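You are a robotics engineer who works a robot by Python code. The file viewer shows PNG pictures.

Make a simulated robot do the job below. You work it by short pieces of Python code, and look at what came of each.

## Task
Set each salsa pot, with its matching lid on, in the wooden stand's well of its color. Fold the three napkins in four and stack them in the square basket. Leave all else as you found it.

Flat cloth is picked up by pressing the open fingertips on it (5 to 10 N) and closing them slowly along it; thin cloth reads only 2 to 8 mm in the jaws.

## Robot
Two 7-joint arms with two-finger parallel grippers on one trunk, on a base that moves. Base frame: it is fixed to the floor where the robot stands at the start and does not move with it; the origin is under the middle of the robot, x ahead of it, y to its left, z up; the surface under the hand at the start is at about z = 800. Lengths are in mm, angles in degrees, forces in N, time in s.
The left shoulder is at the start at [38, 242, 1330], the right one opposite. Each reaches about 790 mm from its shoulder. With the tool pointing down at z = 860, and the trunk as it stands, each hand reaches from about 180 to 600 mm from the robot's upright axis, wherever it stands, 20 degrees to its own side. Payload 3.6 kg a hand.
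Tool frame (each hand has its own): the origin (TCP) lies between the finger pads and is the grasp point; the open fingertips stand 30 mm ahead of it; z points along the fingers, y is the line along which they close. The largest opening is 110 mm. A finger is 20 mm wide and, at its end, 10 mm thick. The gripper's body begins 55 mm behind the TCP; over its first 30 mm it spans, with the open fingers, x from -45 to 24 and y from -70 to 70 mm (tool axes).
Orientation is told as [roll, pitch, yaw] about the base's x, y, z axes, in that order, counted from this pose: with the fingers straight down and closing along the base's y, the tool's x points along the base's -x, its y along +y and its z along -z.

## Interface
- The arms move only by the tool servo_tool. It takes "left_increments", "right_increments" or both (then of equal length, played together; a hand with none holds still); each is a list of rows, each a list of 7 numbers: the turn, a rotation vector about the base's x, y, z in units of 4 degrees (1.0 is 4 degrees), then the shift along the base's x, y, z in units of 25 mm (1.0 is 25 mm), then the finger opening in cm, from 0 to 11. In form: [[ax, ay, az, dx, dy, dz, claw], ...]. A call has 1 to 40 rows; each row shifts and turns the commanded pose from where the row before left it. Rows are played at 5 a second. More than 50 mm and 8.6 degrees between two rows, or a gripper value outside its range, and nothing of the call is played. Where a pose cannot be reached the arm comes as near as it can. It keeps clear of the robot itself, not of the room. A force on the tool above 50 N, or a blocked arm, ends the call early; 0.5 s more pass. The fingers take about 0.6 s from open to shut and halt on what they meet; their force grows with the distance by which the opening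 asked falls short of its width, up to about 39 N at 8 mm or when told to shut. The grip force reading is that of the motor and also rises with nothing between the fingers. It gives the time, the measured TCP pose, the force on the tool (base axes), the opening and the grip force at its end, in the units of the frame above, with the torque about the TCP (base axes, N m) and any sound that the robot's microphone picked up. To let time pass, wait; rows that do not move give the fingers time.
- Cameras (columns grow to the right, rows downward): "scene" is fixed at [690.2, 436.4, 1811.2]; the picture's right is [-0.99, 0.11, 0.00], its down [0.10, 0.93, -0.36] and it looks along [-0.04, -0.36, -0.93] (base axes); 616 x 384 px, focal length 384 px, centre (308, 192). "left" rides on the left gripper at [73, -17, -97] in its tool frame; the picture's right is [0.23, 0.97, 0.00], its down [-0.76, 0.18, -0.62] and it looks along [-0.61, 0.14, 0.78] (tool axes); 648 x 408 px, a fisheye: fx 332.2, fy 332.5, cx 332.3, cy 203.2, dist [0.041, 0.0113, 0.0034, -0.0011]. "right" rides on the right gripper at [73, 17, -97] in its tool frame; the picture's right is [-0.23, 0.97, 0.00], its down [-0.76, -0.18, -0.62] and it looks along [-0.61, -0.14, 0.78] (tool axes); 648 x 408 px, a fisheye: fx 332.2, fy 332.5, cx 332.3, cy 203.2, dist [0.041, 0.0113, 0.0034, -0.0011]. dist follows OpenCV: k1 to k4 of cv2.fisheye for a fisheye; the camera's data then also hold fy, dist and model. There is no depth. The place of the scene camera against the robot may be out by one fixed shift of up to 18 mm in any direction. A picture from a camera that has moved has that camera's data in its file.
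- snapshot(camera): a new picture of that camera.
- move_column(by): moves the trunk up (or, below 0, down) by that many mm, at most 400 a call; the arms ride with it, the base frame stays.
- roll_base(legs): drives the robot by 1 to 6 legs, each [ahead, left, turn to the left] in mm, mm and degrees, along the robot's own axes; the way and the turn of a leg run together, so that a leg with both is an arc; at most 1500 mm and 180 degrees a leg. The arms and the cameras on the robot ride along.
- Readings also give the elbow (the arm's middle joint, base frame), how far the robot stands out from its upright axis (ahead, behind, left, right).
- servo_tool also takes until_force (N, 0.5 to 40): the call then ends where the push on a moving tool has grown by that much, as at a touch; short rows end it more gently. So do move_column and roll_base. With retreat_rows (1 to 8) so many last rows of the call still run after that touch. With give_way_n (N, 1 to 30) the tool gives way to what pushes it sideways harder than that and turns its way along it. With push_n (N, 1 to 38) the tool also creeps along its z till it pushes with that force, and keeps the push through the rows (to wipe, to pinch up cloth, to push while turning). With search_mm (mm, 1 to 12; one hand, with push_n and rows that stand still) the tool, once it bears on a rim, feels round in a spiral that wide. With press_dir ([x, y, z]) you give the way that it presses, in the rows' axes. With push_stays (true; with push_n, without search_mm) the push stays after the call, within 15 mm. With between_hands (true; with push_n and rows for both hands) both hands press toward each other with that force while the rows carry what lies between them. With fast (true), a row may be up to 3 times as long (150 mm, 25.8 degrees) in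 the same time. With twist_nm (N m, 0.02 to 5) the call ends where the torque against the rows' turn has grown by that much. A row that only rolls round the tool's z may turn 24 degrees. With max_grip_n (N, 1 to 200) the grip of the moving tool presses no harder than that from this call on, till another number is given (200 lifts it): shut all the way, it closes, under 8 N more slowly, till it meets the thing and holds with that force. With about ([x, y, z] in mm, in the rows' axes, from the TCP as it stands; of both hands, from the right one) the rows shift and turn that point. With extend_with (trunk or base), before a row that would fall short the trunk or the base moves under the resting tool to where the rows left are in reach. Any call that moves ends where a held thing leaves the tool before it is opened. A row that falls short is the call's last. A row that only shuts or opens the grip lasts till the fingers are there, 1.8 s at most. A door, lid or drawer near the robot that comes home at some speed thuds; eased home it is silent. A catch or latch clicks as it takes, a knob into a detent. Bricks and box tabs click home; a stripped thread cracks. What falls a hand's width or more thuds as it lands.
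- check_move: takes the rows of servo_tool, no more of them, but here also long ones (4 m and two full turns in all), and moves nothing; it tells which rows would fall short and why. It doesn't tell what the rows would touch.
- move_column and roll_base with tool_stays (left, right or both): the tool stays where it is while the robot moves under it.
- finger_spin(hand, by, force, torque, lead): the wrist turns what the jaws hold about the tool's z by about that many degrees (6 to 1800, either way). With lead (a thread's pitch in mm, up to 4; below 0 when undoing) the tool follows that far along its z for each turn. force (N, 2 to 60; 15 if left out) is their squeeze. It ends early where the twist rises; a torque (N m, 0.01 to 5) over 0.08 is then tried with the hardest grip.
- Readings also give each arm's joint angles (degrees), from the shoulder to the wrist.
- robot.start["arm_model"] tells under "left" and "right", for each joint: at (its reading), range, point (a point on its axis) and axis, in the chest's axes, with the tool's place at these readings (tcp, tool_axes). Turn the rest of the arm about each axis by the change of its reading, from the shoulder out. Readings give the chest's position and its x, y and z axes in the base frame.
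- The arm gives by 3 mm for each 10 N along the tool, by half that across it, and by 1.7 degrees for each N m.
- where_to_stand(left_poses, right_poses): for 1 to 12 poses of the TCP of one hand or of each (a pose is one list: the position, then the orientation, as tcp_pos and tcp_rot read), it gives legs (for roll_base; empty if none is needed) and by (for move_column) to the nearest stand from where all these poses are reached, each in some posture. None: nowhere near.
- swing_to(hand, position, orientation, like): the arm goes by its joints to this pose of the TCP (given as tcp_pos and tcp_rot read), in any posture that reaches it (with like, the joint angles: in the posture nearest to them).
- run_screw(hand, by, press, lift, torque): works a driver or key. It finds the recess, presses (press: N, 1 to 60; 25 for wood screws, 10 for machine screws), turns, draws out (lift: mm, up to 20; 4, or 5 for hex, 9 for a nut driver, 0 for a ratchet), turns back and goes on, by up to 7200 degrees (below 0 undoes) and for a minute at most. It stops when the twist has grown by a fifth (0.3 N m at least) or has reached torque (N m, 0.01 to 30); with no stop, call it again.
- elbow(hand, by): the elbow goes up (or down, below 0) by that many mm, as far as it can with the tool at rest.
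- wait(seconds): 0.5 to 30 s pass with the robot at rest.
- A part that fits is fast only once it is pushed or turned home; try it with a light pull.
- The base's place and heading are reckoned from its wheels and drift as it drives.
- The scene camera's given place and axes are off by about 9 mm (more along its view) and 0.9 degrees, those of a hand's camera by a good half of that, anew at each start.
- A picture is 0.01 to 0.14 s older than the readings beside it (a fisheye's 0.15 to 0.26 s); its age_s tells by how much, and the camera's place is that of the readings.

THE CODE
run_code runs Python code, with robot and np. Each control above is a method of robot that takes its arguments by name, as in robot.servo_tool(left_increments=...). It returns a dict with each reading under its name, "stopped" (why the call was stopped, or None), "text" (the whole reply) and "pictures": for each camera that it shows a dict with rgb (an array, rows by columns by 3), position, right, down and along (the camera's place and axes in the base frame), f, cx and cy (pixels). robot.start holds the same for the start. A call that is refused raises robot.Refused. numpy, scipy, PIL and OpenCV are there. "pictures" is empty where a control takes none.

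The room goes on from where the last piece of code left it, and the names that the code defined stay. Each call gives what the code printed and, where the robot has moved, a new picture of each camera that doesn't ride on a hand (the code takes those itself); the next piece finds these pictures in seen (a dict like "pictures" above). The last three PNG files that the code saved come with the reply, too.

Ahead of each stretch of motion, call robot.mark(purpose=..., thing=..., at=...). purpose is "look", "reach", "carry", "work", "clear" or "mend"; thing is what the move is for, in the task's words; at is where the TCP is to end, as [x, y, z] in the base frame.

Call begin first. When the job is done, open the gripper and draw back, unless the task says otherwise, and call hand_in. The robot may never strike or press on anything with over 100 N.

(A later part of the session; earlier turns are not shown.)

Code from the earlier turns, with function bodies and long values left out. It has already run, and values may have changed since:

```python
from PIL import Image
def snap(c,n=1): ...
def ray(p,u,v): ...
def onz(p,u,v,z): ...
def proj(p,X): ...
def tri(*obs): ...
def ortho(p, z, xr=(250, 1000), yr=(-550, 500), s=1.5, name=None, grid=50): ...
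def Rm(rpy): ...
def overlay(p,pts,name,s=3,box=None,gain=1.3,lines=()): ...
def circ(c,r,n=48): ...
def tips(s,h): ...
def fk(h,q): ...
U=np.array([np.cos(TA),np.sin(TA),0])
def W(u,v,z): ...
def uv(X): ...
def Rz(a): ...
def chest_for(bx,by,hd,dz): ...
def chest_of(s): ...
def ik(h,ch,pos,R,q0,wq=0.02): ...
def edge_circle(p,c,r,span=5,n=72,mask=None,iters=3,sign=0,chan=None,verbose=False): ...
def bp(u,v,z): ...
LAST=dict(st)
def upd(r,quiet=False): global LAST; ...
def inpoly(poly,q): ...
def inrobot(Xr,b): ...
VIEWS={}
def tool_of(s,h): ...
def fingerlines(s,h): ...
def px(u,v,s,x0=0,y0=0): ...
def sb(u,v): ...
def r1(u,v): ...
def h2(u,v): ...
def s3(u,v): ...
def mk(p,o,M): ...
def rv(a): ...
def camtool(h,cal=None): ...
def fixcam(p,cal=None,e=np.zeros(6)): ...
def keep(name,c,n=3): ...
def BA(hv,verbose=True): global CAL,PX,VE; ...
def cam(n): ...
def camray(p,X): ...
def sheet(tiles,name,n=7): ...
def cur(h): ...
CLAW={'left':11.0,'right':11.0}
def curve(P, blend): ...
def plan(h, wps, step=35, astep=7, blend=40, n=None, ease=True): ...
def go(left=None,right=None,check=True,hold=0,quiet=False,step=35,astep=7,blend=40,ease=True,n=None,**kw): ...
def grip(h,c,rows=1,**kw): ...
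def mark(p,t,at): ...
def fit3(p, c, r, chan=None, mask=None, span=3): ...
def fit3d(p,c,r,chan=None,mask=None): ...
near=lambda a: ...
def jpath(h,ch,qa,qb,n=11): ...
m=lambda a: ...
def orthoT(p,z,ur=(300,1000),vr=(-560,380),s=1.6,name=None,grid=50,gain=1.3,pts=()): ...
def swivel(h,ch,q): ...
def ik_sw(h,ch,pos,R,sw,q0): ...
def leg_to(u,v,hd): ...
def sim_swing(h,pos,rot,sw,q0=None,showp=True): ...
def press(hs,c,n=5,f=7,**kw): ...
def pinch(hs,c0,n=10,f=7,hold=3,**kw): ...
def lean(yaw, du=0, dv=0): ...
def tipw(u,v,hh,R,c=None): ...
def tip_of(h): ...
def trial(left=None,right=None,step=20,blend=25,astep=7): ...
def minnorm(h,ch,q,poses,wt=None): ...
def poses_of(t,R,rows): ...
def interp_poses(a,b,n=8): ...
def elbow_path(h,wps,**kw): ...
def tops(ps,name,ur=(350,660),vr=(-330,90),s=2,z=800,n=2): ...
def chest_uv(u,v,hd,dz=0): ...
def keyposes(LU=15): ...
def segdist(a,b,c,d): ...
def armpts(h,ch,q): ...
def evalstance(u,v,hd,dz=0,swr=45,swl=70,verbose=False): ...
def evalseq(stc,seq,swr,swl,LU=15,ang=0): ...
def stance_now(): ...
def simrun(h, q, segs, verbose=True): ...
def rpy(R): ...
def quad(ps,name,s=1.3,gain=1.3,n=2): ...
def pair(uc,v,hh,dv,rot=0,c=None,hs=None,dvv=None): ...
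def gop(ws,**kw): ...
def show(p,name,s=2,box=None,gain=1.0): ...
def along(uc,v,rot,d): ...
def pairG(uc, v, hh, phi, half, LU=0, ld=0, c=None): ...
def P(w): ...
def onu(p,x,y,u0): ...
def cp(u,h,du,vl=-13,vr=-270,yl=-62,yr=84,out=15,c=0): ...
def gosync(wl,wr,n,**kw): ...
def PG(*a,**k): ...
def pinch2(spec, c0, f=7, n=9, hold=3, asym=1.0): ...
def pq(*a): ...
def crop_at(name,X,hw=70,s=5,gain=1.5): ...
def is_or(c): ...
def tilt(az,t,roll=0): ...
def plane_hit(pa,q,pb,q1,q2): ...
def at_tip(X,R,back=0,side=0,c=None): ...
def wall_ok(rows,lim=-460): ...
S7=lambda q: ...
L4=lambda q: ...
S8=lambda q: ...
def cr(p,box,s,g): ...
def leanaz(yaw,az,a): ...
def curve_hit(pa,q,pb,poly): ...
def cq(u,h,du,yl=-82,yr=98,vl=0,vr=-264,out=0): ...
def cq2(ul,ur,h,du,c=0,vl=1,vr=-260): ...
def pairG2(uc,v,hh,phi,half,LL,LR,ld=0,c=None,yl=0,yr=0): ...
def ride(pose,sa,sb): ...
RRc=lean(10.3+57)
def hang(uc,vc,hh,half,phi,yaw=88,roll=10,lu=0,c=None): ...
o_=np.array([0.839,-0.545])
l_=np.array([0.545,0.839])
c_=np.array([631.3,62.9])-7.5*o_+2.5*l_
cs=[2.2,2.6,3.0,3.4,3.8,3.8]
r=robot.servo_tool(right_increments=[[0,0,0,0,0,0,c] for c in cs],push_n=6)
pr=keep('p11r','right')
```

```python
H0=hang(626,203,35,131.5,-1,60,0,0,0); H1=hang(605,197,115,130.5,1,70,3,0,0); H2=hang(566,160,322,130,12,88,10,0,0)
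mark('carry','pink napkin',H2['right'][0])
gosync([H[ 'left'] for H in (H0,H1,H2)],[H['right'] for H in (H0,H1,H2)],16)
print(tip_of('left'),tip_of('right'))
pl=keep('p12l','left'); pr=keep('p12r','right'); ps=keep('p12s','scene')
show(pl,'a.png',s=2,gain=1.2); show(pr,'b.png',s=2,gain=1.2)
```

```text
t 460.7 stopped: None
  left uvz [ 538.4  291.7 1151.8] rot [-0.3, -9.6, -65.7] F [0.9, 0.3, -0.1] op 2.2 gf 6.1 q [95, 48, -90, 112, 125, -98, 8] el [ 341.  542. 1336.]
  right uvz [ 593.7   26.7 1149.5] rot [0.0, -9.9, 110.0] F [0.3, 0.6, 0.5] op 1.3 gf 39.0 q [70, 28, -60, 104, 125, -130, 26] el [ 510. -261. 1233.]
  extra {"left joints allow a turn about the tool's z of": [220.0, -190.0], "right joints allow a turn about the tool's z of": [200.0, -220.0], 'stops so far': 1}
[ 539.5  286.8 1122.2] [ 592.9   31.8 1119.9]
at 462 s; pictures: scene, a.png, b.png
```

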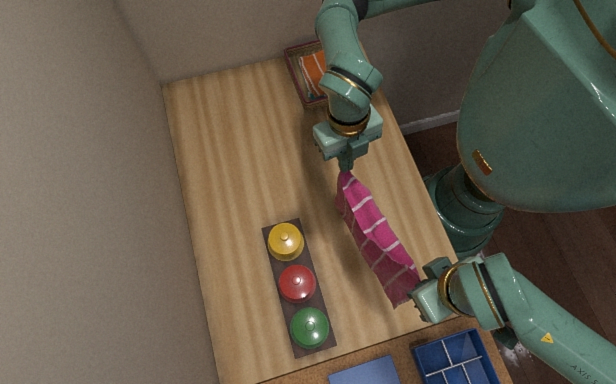

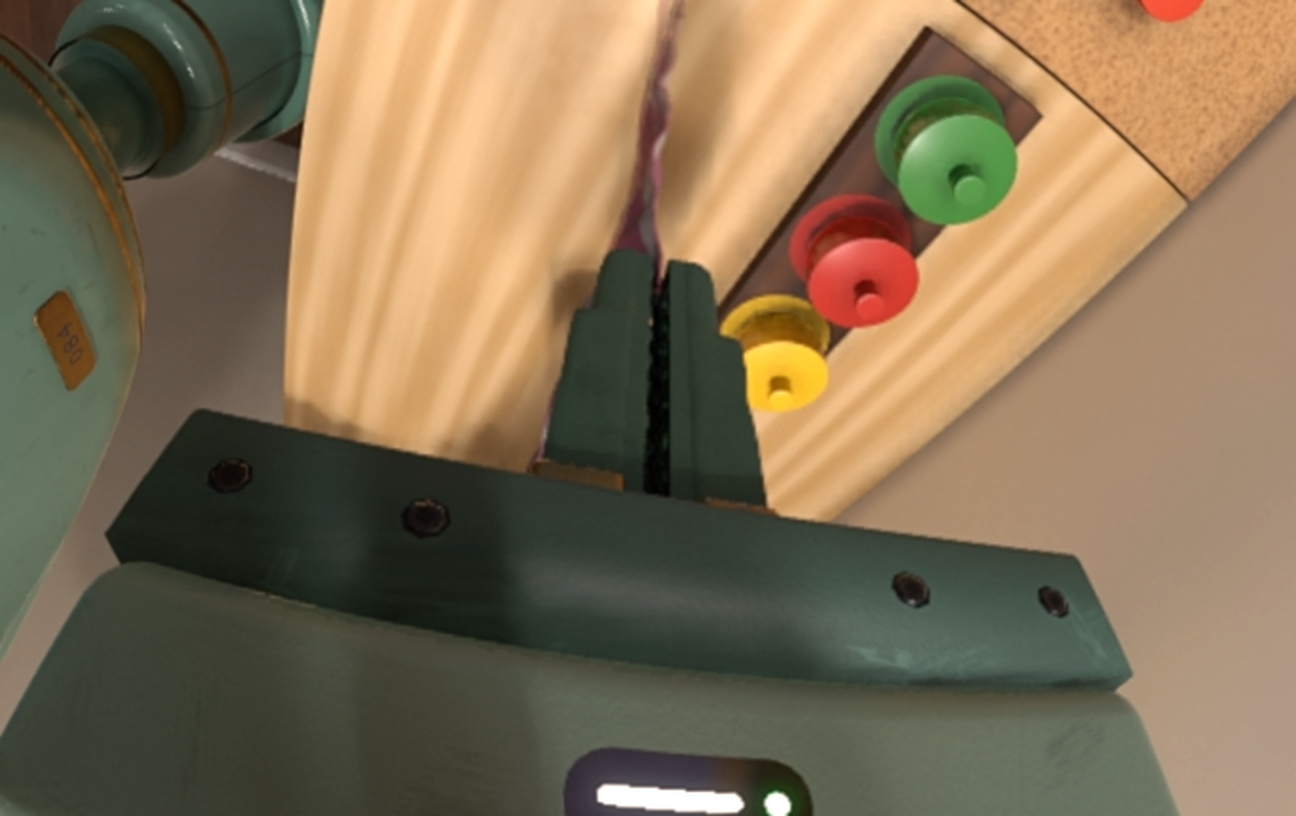

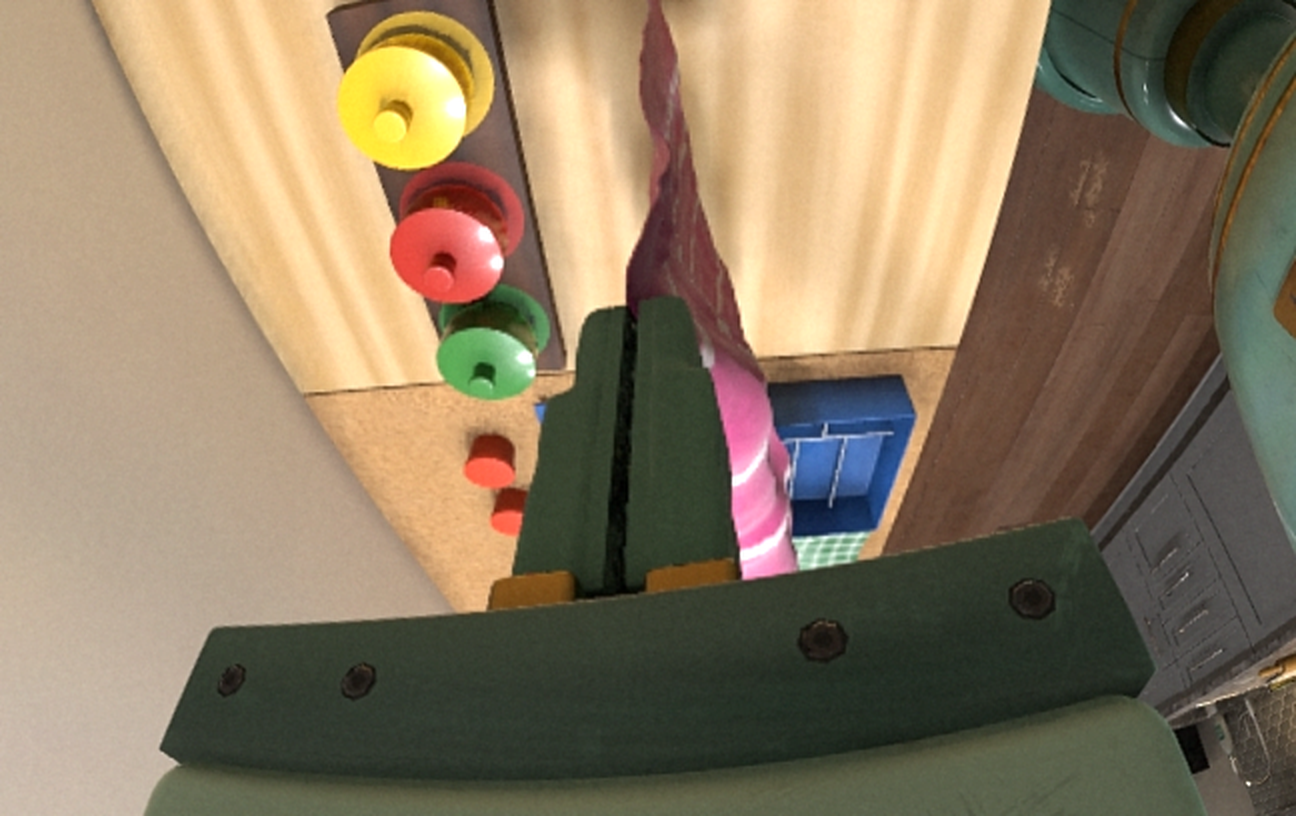

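```python
S1b=(147,10,-19.2)
s0=stance_now(); print(s0)
e=ride((np.array(LAST['right_elbow']),np.eye(3)),s0,S1b)[0]; print('elbow after',uv(e))
mark('carry','pink napkin',hang(535,-117,11,131.5,0,90,0,-17)['right'][0])
r=robot.roll_base(legs=[leg_to(*S1b)]); upd(r)
print(stance_now(),tip_of('left'),tip_of('right'))
pl=keep('p13l','left'); pr=keep('p13r','right'); ps=keep('p13s','scene')
show(pl,'a.png',s=1.5,gain=1.2); show(pr,'b.png',s=1.5,gain=1.2); show(ps,'c.png',s=5,box=(260,30,460,230),gain=1.3)
```

```text
[145.4  50.5   8.8]
elbow after [ 322.9 -436.9 1233. ]
t 464.0 stopped: None
  left uvz [ 608.6   40.4 1150.8] rot [-0.5, -10.0, -93.8] F [1.0, 0.1, 0.1] op 2.2 gf 6.2 q [94, 49, -90, 112, 125, -98, 8] el [ 551.  353. 1335.]
  right uvz [ 531.4 -220.  1149. ] rot [0.1, -9.9, 82.0] F [0.8, 0.6, 0.7] op 1.3 gf 39.3 q [70, 28, -60, 104, 125, -130, 26] el [ 322. -436. 1233.]
  extra {'stops so far': 1}
[150.5   6.8 -19.1] [ 607.1   35.4 1121.3] [ 533.  -215.1 1119.4]
at 465 s; pictures: scene, a.png, b.png, c.png
```

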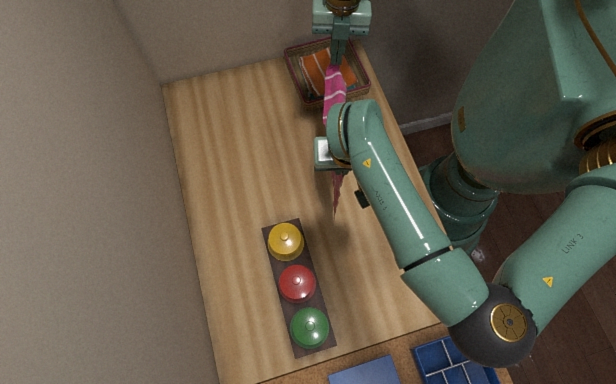

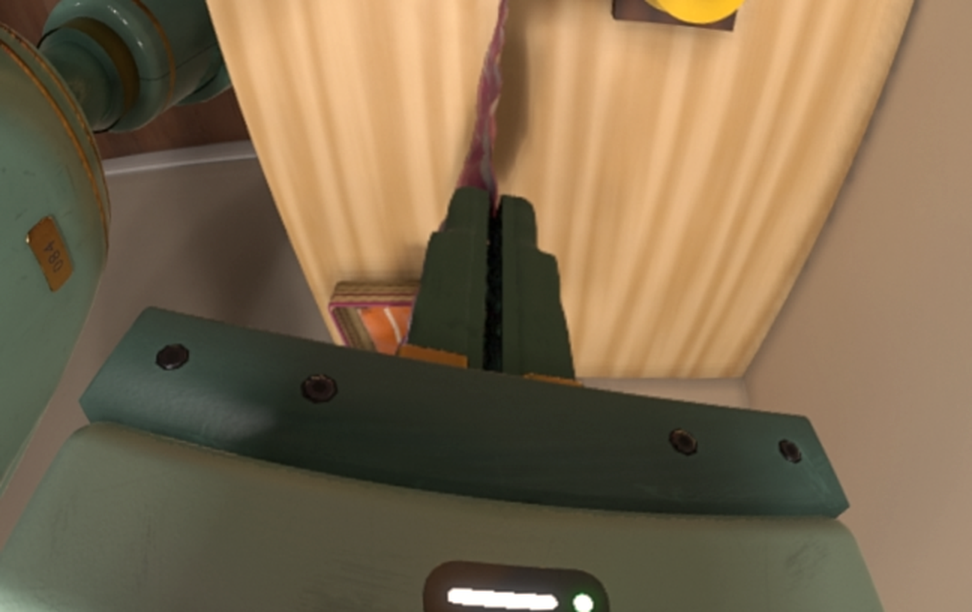

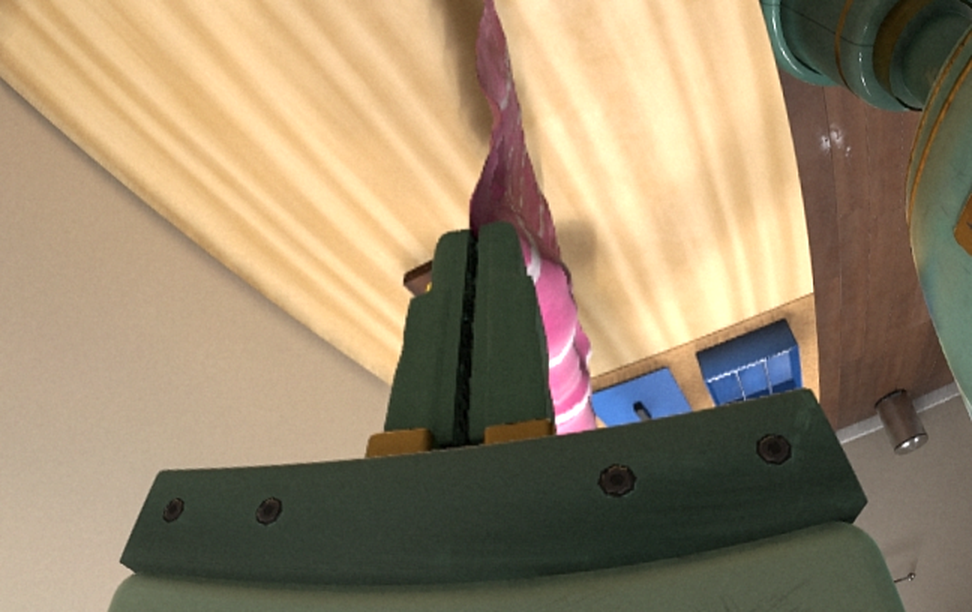

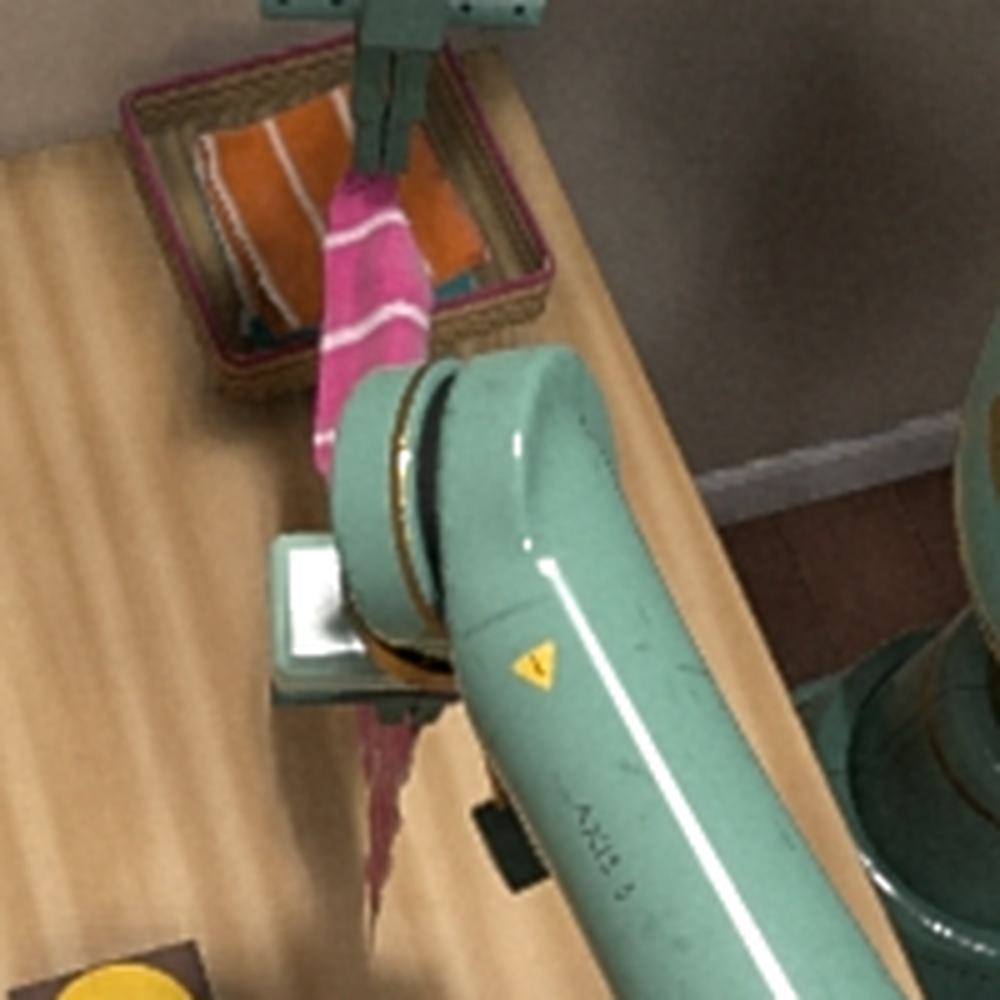

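```python
p=fixcam(VIEWS['p13s'])
for z in (830,840,850,860): print(z,uv(onz(p,334.4,221,z)))
def hang2(uc,hh,half,roll,lu,c=0,vc=-117,off=6,yaw=88):
    H=hang(uc,vc,hh,half,0,yaw,roll,lu,c)
    H['left']=(H['left'][0]+U*off/2,H['left'][1],c); H['right']=(H['right'][0]-U*off/2,H['right'][1],c); return H
H=hang2(603,320,133,10,0)
gosync([H['left']],[H['right']],6)
print(tip_of('left'),tip_of('right'))
pl=keep('p14l','left'); pr=keep('p14r','right'); ps=keep('p14s','scene')
show(pl,'a.png',s=1.5,gain=1.2); show(pr,'b.png',s=1.5,gain=1.2); show(ps,'c.png',s=5,box=(240,30,440,240),gain=1.3)
```

```text
830 [598.2  56.3 830. ]
840 [599.8  59.1 840. ]
850 [601.4  61.8 850. ]
860 [603.   64.5 860. ]
t 466.5 stopped: None
  left uvz [ 605.4   20.5 1149.6] rot [-0.5, -10.0, -77.5] F [0.9, -0.2, 0.1] op 2.2 gf 5.5 q [96, 46, -93, 113, 121, -94, 26] el [ 557.  339. 1342.]
  right uvz [ 599.3 -255.9 1149.2] rot [0.2, -10.3, 98.2] F [0.4, 0.6, 0.3] op 1.3 gf 39.2 q [71, 19, -53, 80, 124, -138, -2] el [ 351. -401. 1234.]
  extra {"left joints allow a turn about the tool's z of": [230.0, -170.0], "right joints allow a turn about the tool's z of": [220.0, -180.0], 'stops so far': 1}
[ 605.4   15.3 1120.1] [ 599.4 -250.5 1119.7]
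at 468 s; pictures: scene, a.png, b.png, c.png
```

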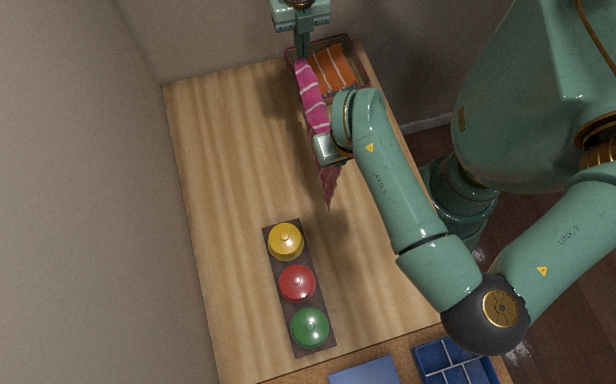

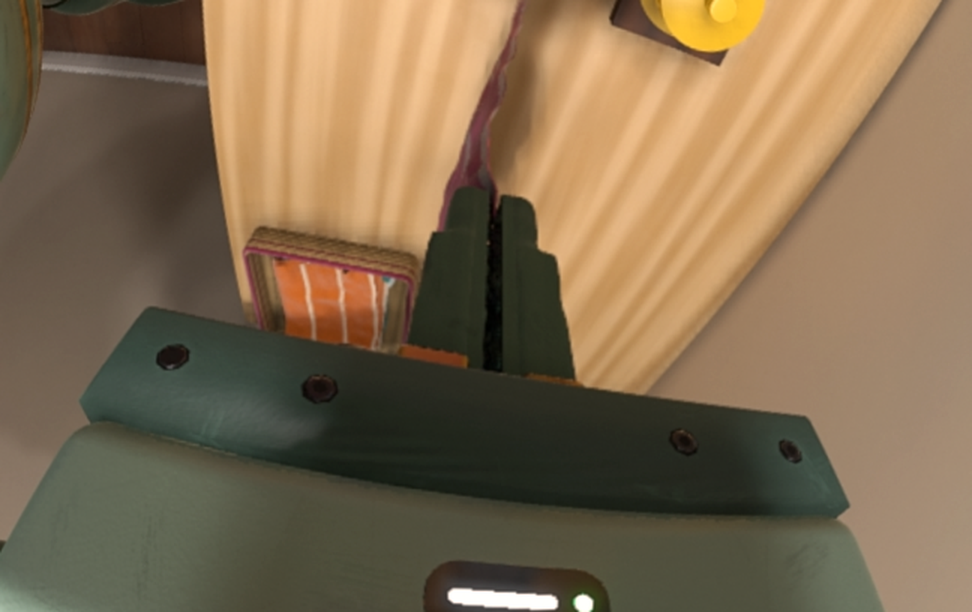

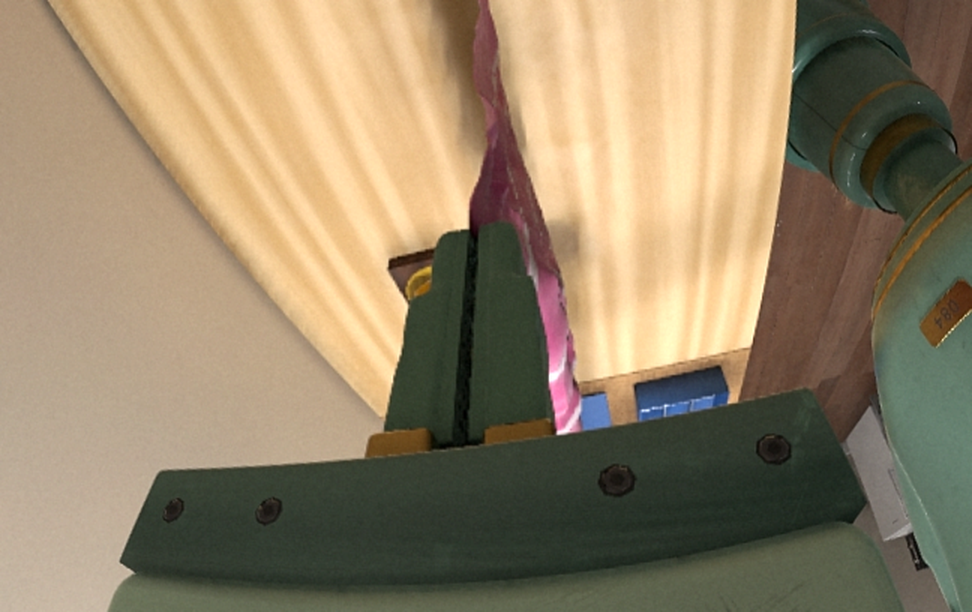

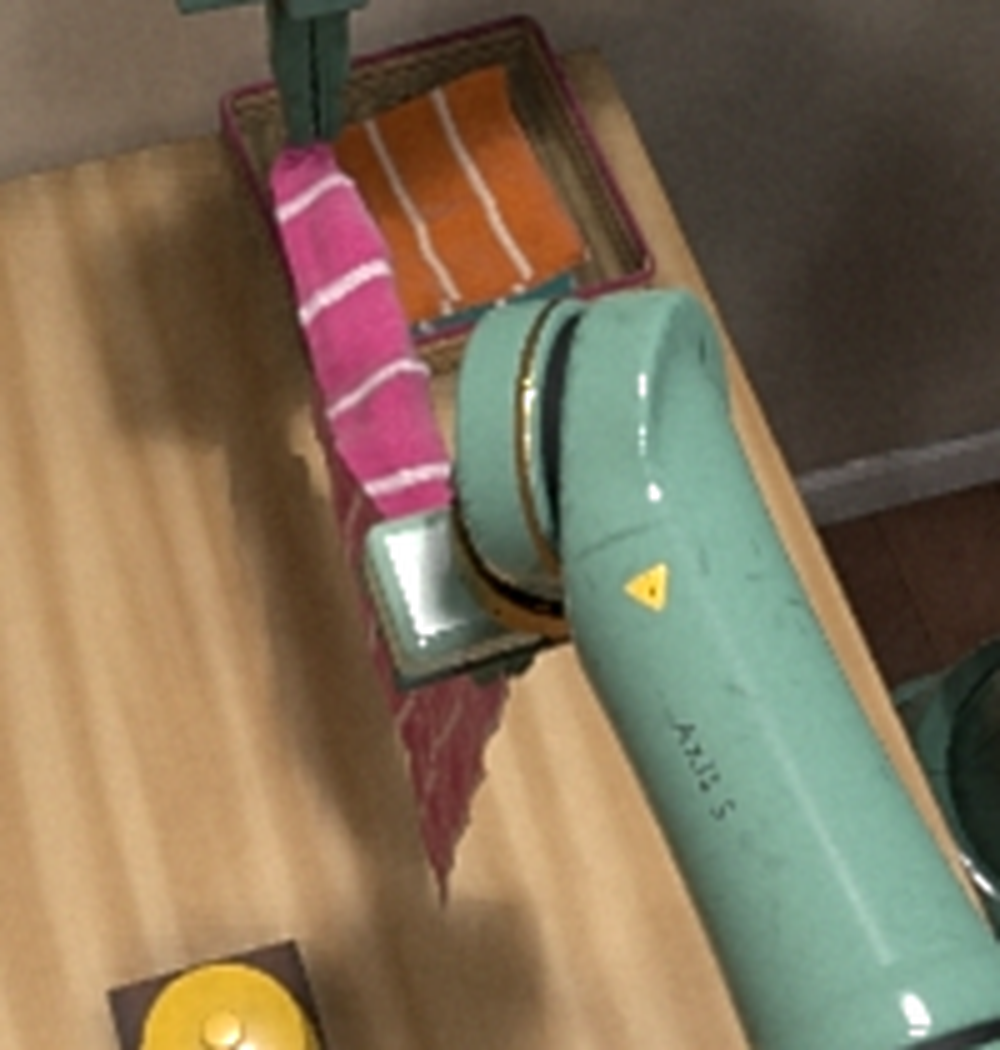

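```python
mark('work','pink napkin',hang2(535,11,132,0,-10)['right'][0])
WP=[hang2(599,296,133,10,0,yaw=80),hang2(559,260,133,9,0,yaw=74),hang2(421,136,132.5,4,0,yaw=68)]
gosync([w['left'] for w in WP],[w['right'] for w in WP],16)
print(tip_of('left'),tip_of('right'))
pl=keep('p15l','left'); pr=keep('p15r','right'); ps=keep('p15s','scene')
ims=[Image.fromarray(np.clip(p['rgb']*1.2,0,255).astype(np.uint8)) for p in (pl,pr)]
S=Image.new('RGB',(1296,408))
for i,im in enumerate(ims): S.paste(im,(i*648,0))
S.resize((1728,544),Image.LANCZOS).save('a.png')
tops([pl,pr,ps],'b.png',ur=(380,660),vr=(-320,80),s=2,z=801,n=2)
show(ps,'c.png',s=5,box=(270,50,470,240),gain=1.3)
```

```text
t 471.4 stopped: None
  left uvz [423.9  17.  966.5] rot [-1.3, -3.8, -58.1] F [1.1, 0.0, 0.1] op 2.2 gf 6.5 q [75, 32, -111, 131, 81, -89, 82] el [ 558.  275. 1232.]
  right uvz [ 418.  -252.   966.2] rot [1.7, -3.4, 78.6] F [0.7, 0.6, 0.7] op 1.3 gf 39.4 q [38, 39, -59, 118, 94, -121, 18] el [ 199. -450. 1124.]
  extra {"left joints allow a turn about the tool's z of": [270.0, -90.0], "right joints allow a turn about the tool's z of": [150.0, -190.0], 'stops so far': 1}
[424.   14.9 936.6] [ 417.8 -250.   936.3]
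at 472 s; pictures: scene, a.png, b.png, c.png
```

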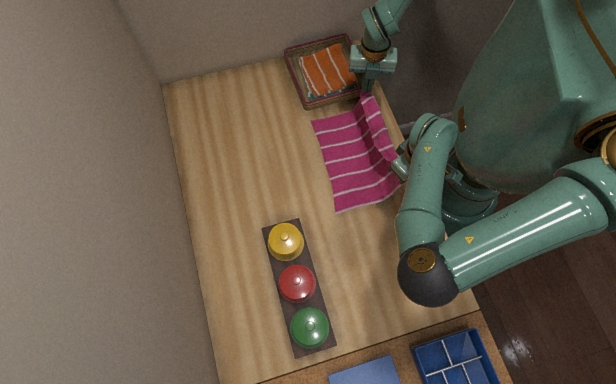

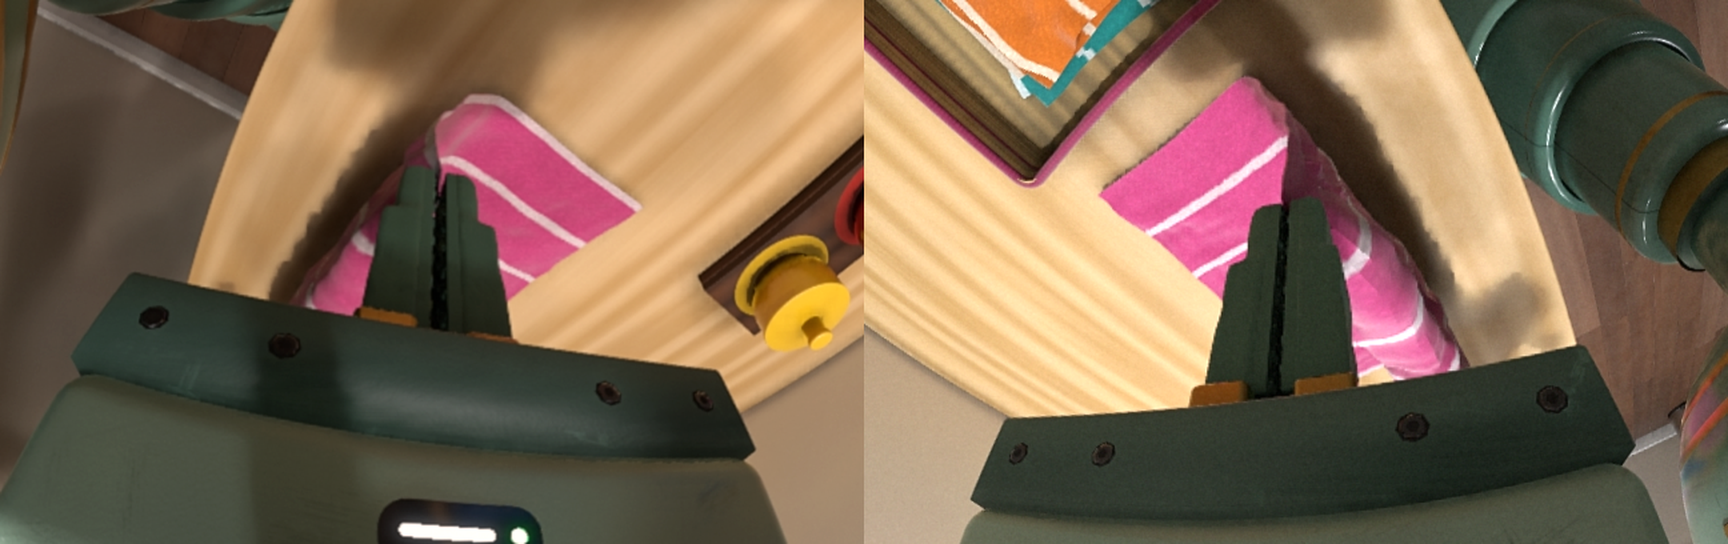

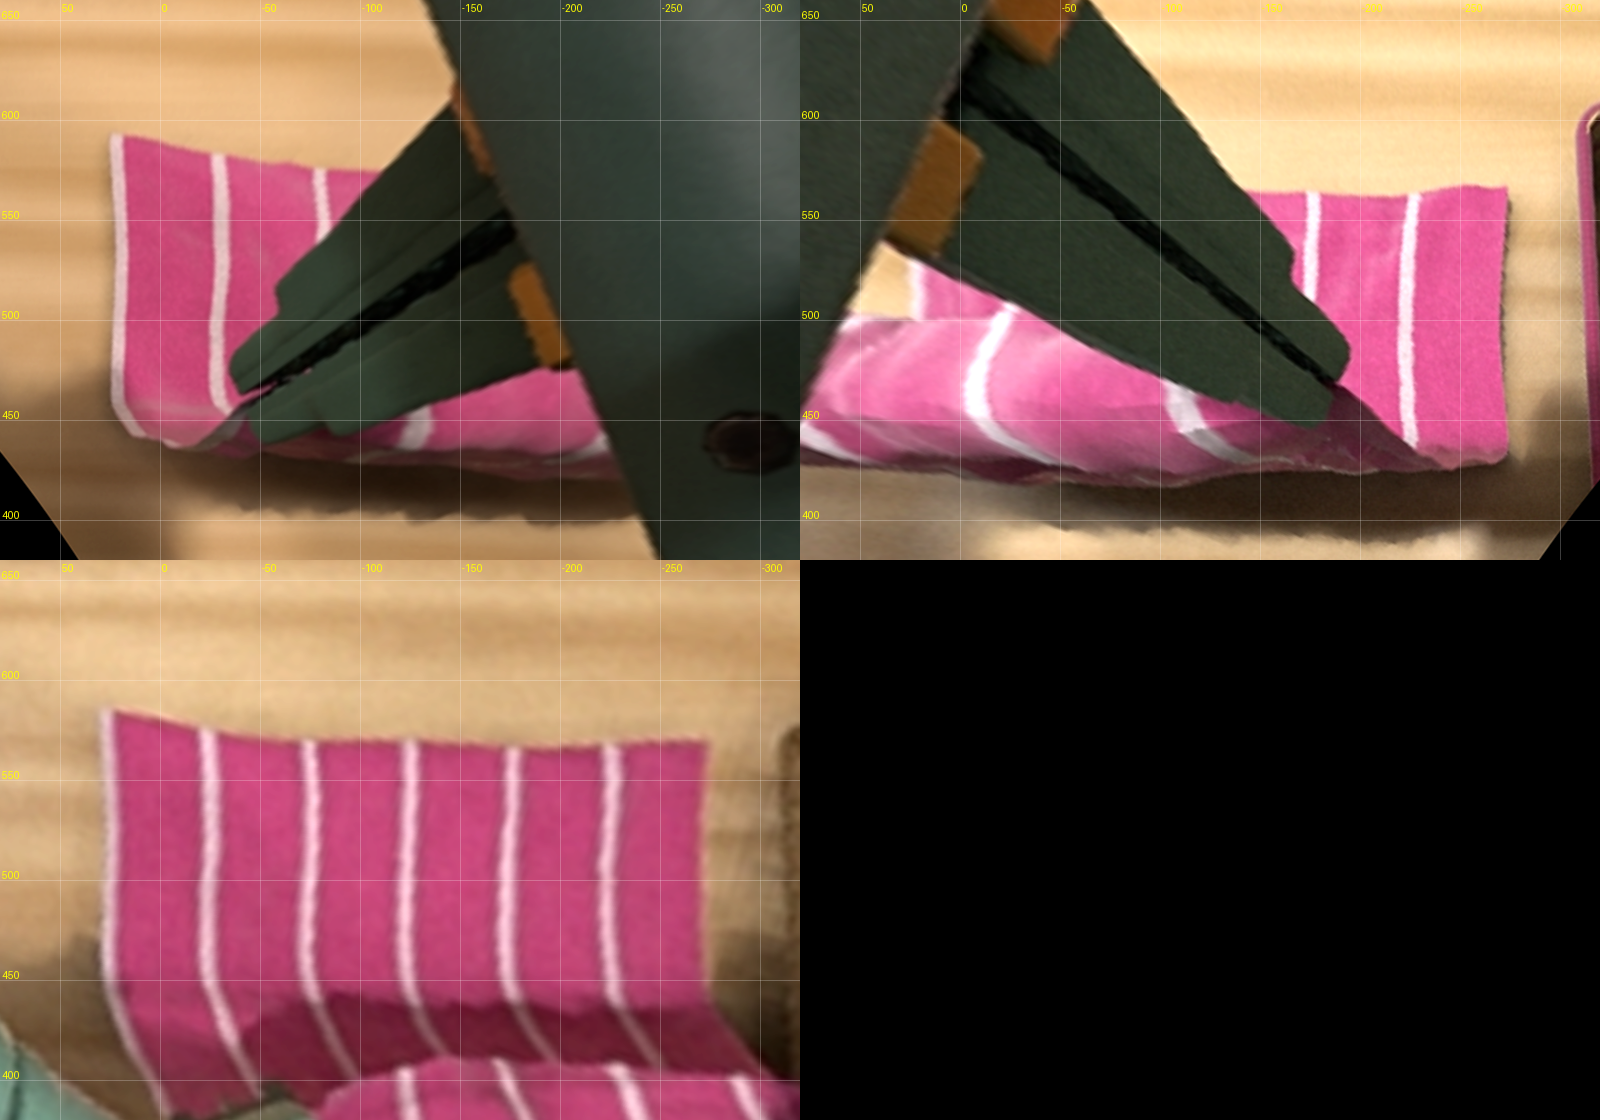

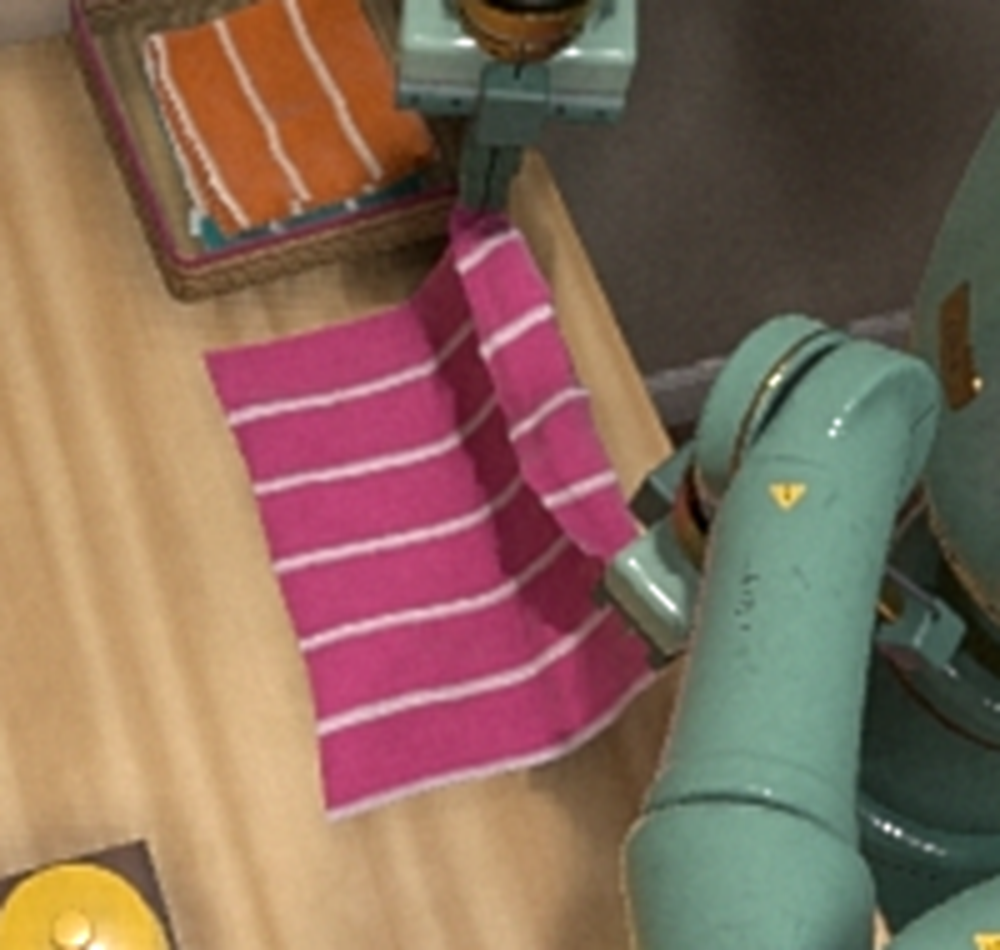

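```python
WP=[hang2(468,116,132.5,4,4,yaw=68,vc=-118,off=7),hang2(512,66,132.5,5,10,yaw=68,vc=-120,off=9),hang2(529,13,132.5,5,14,yaw=68,vc=-121,off=11)]
gosync([w['left'] for w in WP],[w['right'] for w in WP],13)
print(tip_of('left'),tip_of('right'))
pl=keep('p16l','left'); pr=keep('p16r','right'); ps=keep('p16s','scene')
ims=[Image.fromarray(np.clip(p['rgb']*1.2,0,255).astype(np.uint8)) for p in (pl,pr)]
S=Image.new('RGB',(1296,408))
for i,im in enumerate(ims): S.paste(im,(i*648,0))
S.resize((1728,544),Image.LANCZOS).save('a.png')
tops([pl,pr,ps],'b.png',ur=(380,660),vr=(-320,80),s=2,z=803,n=2)
show(ps,'c.png',s=5,box=(270,50,470,240),gain=1.3)
```

```text
t 475.1 stopped: None
  left uvz [542.6  14.5 842.4] rot [-14.5, 0.8, -57.8] F [1.0, -0.2, 0.6] op 2.2 gf 6.7 q [62, 30, -103, 84, 98, -69, 26] el [ 535.  271. 1179.]
  right uvz [ 530.6 -256.   842.3] rot [14.7, 0.7, 78.3] F [0.2, 0.6, 0.6] op 1.3 gf 38.5 q [46, 10, -58, 54, 85, -109, -17] el [ 305. -333. 1111.]
  extra {"left joints allow a turn about the tool's z of": [200.0, -150.0], "right joints allow a turn about the tool's z of": [190.0, -150.0], 'stops so far': 1}
[535.5  12.1 813.4] [ 523.4 -253.5  813.3]
at 475 s; pictures: scene, a.png, b.png, c.png
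```

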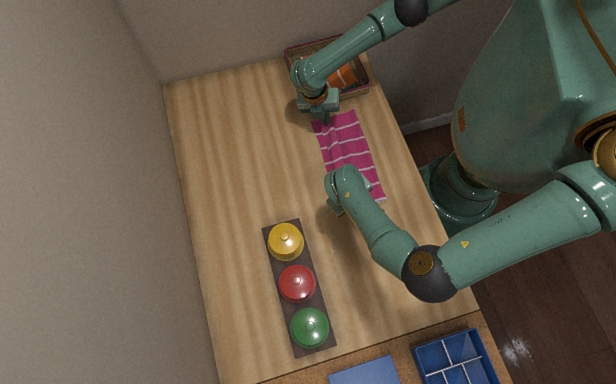

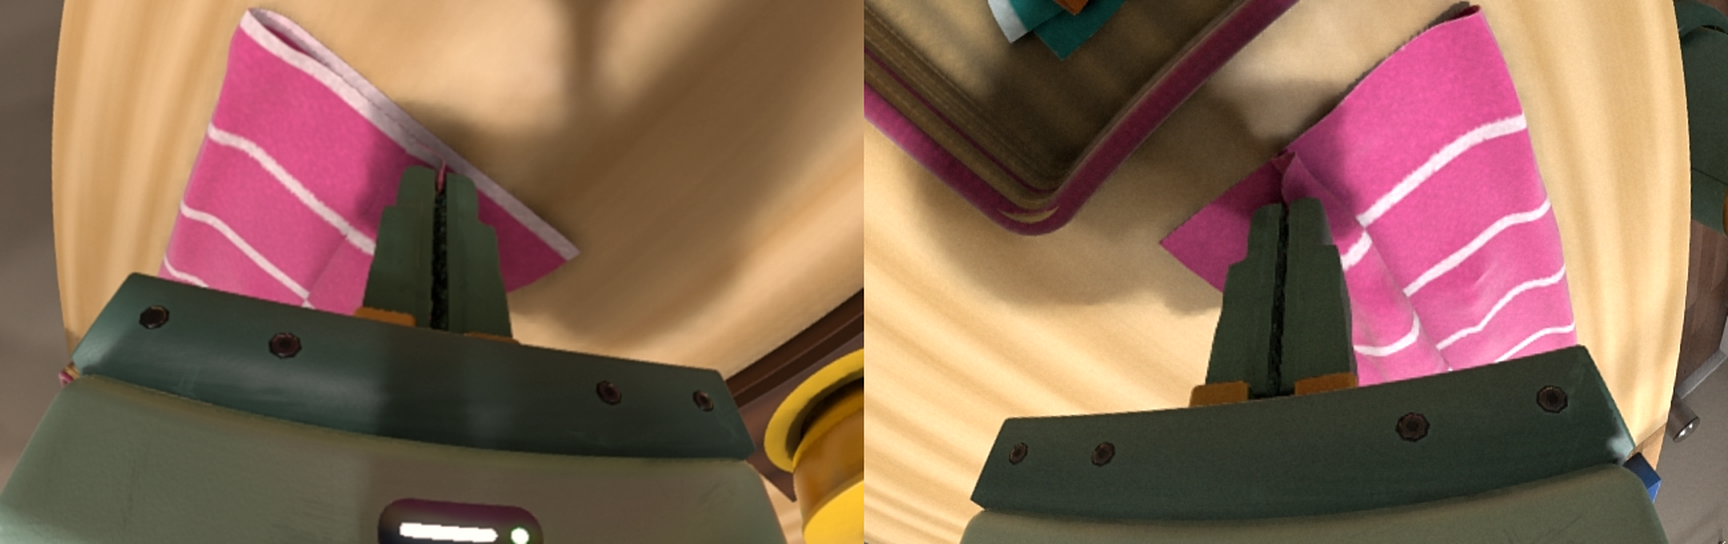

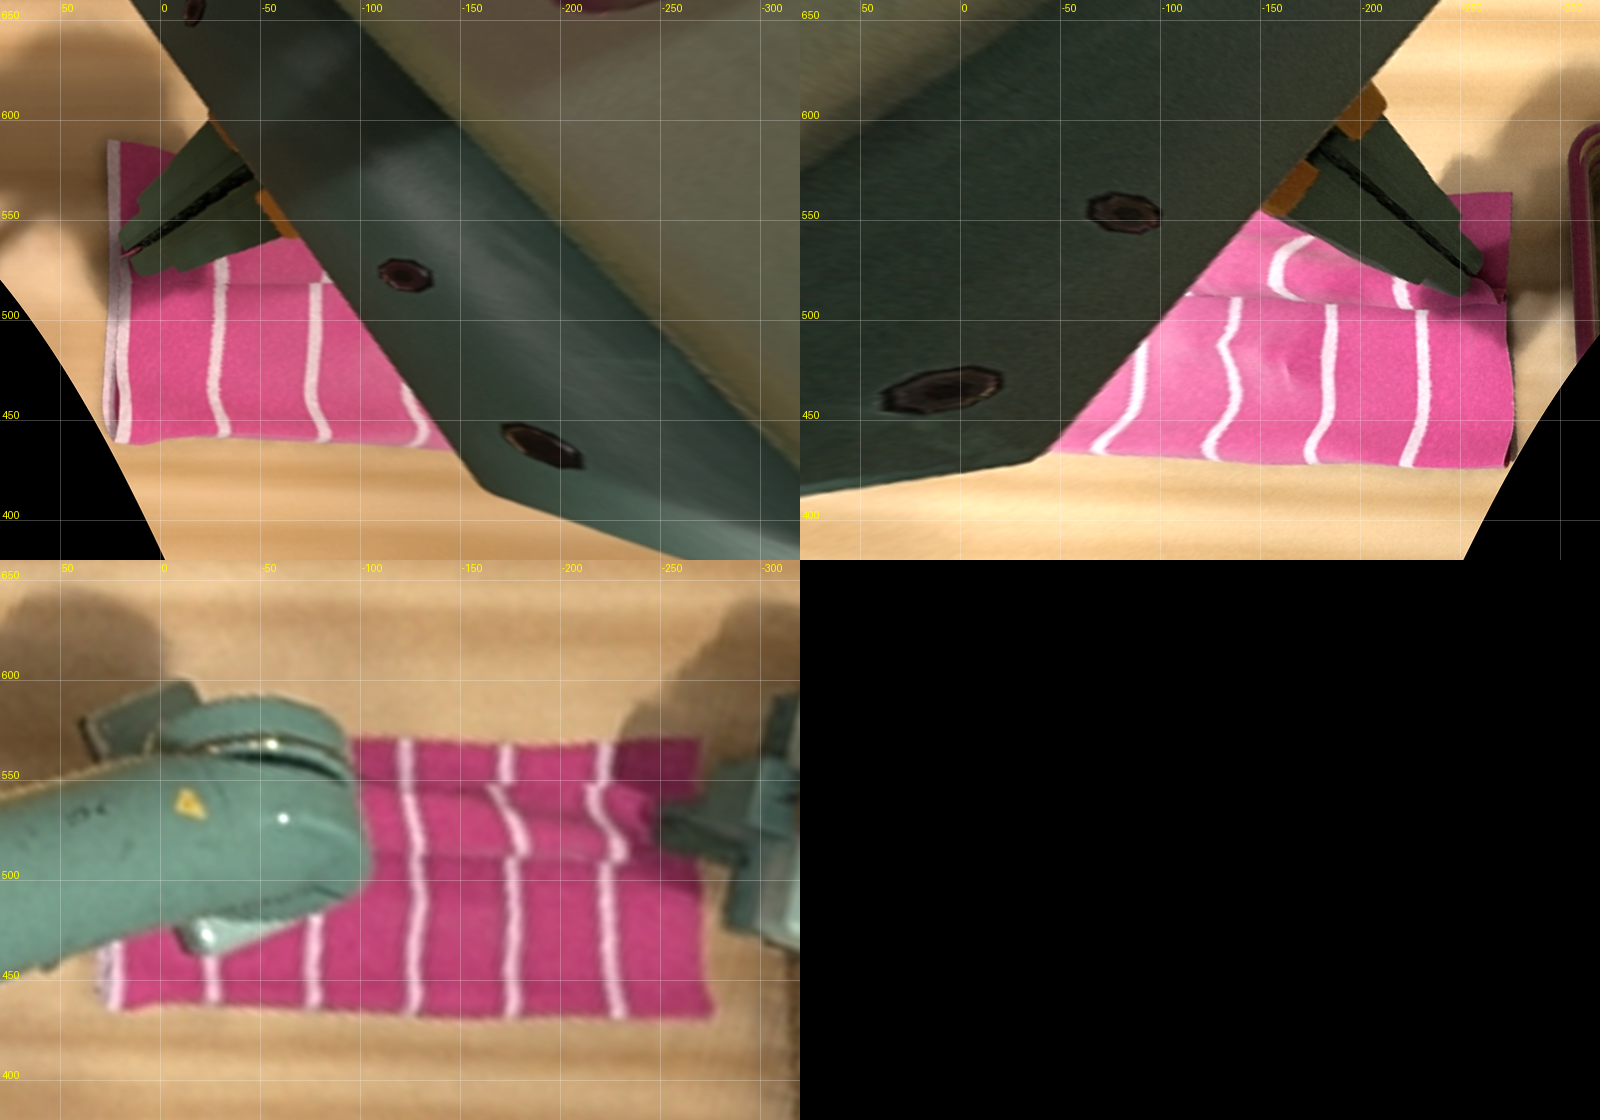

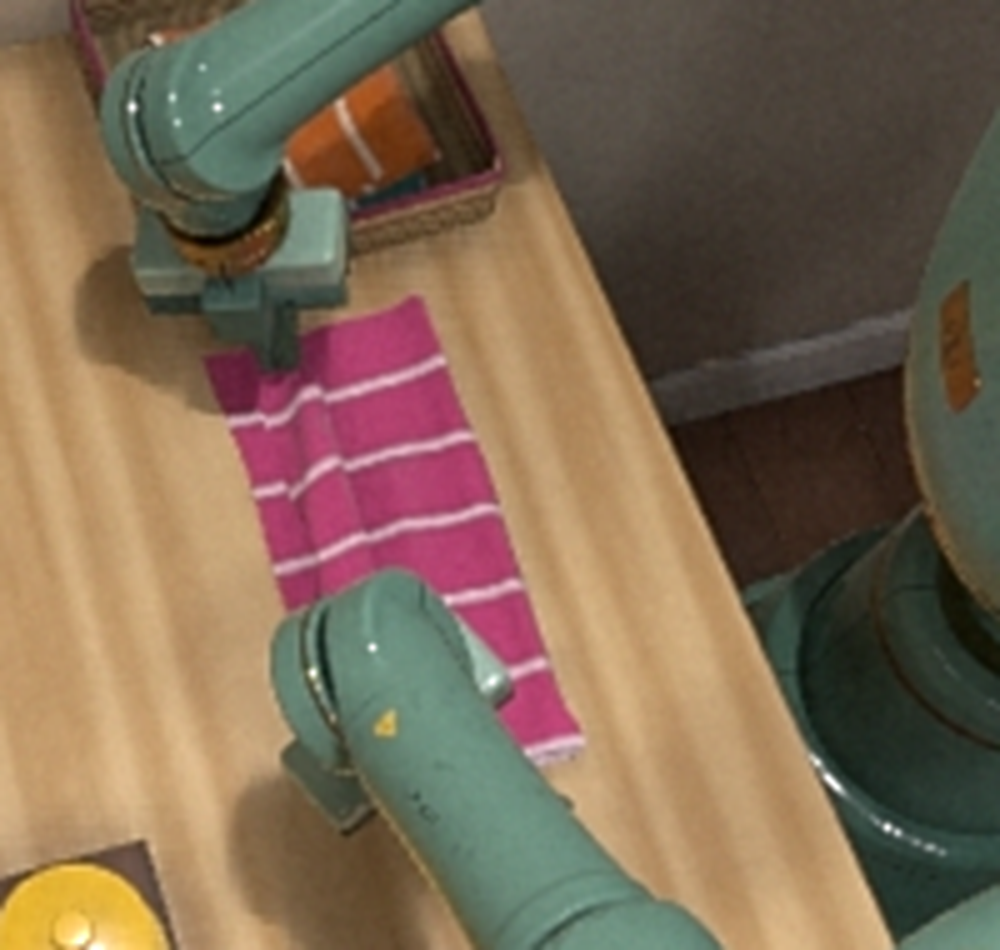

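```python
mark('mend','pink napkin',hang2(531,13,132.5,5,14,yaw=68,vc=-121,off=11)['right'][0])
WP=[hang2(522,62,132.5,5,10,yaw=68,vc=-121,off=10),hang2(476,112,132.5,4,4,yaw=68,vc=-120,off=8),hang2(428,127,132.5,4,0,yaw=68,vc=-119,off=8),hang2(404,116,132.5,4,0,yaw=68,vc=-119,off=9)]
gosync([w['left'] for w in WP],[w['right'] for w in WP],13)
print(tip_of('left'),tip_of('right'))
pl=keep('p17l','left'); pr=keep('p17r','right'); ps=keep('p17s','scene')
tops([pl,pr,ps],'b.png',ur=(360,640),vr=(-320,80),s=2,z=801,n=2)
show(ps,'c.png',s=5,box=(270,50,470,240),gain=1.3)
```

```text
t 478.2 stopped: None
  left uvz [408.6  15.6 946.4] rot [-2.2, -3.6, -57.3] F [1.0, 0.1, 0.1] op 2.2 gf 5.9 q [70, 31, -112, 129, 77, -89, 84] el [ 551.  271. 1212.]
  right uvz [ 399.6 -253.3  945.6] rot [1.6, -3.6, 78.3] F [0.9, 0.7, 0.4] op 1.3 gf 39.2 q [32, 40, -58, 119, 88, -117, 15] el [ 176. -449. 1115.]
  extra {"left joints allow a turn about the tool's z of": [270.0, -90.0], "right joints allow a turn about the tool's z of": [150.0, -180.0], 'stops so far': 1}
[408.2  13.4 916.5] [ 399.6 -251.3  915.7]
at 479 s; pictures: scene, b.png, c.png
```

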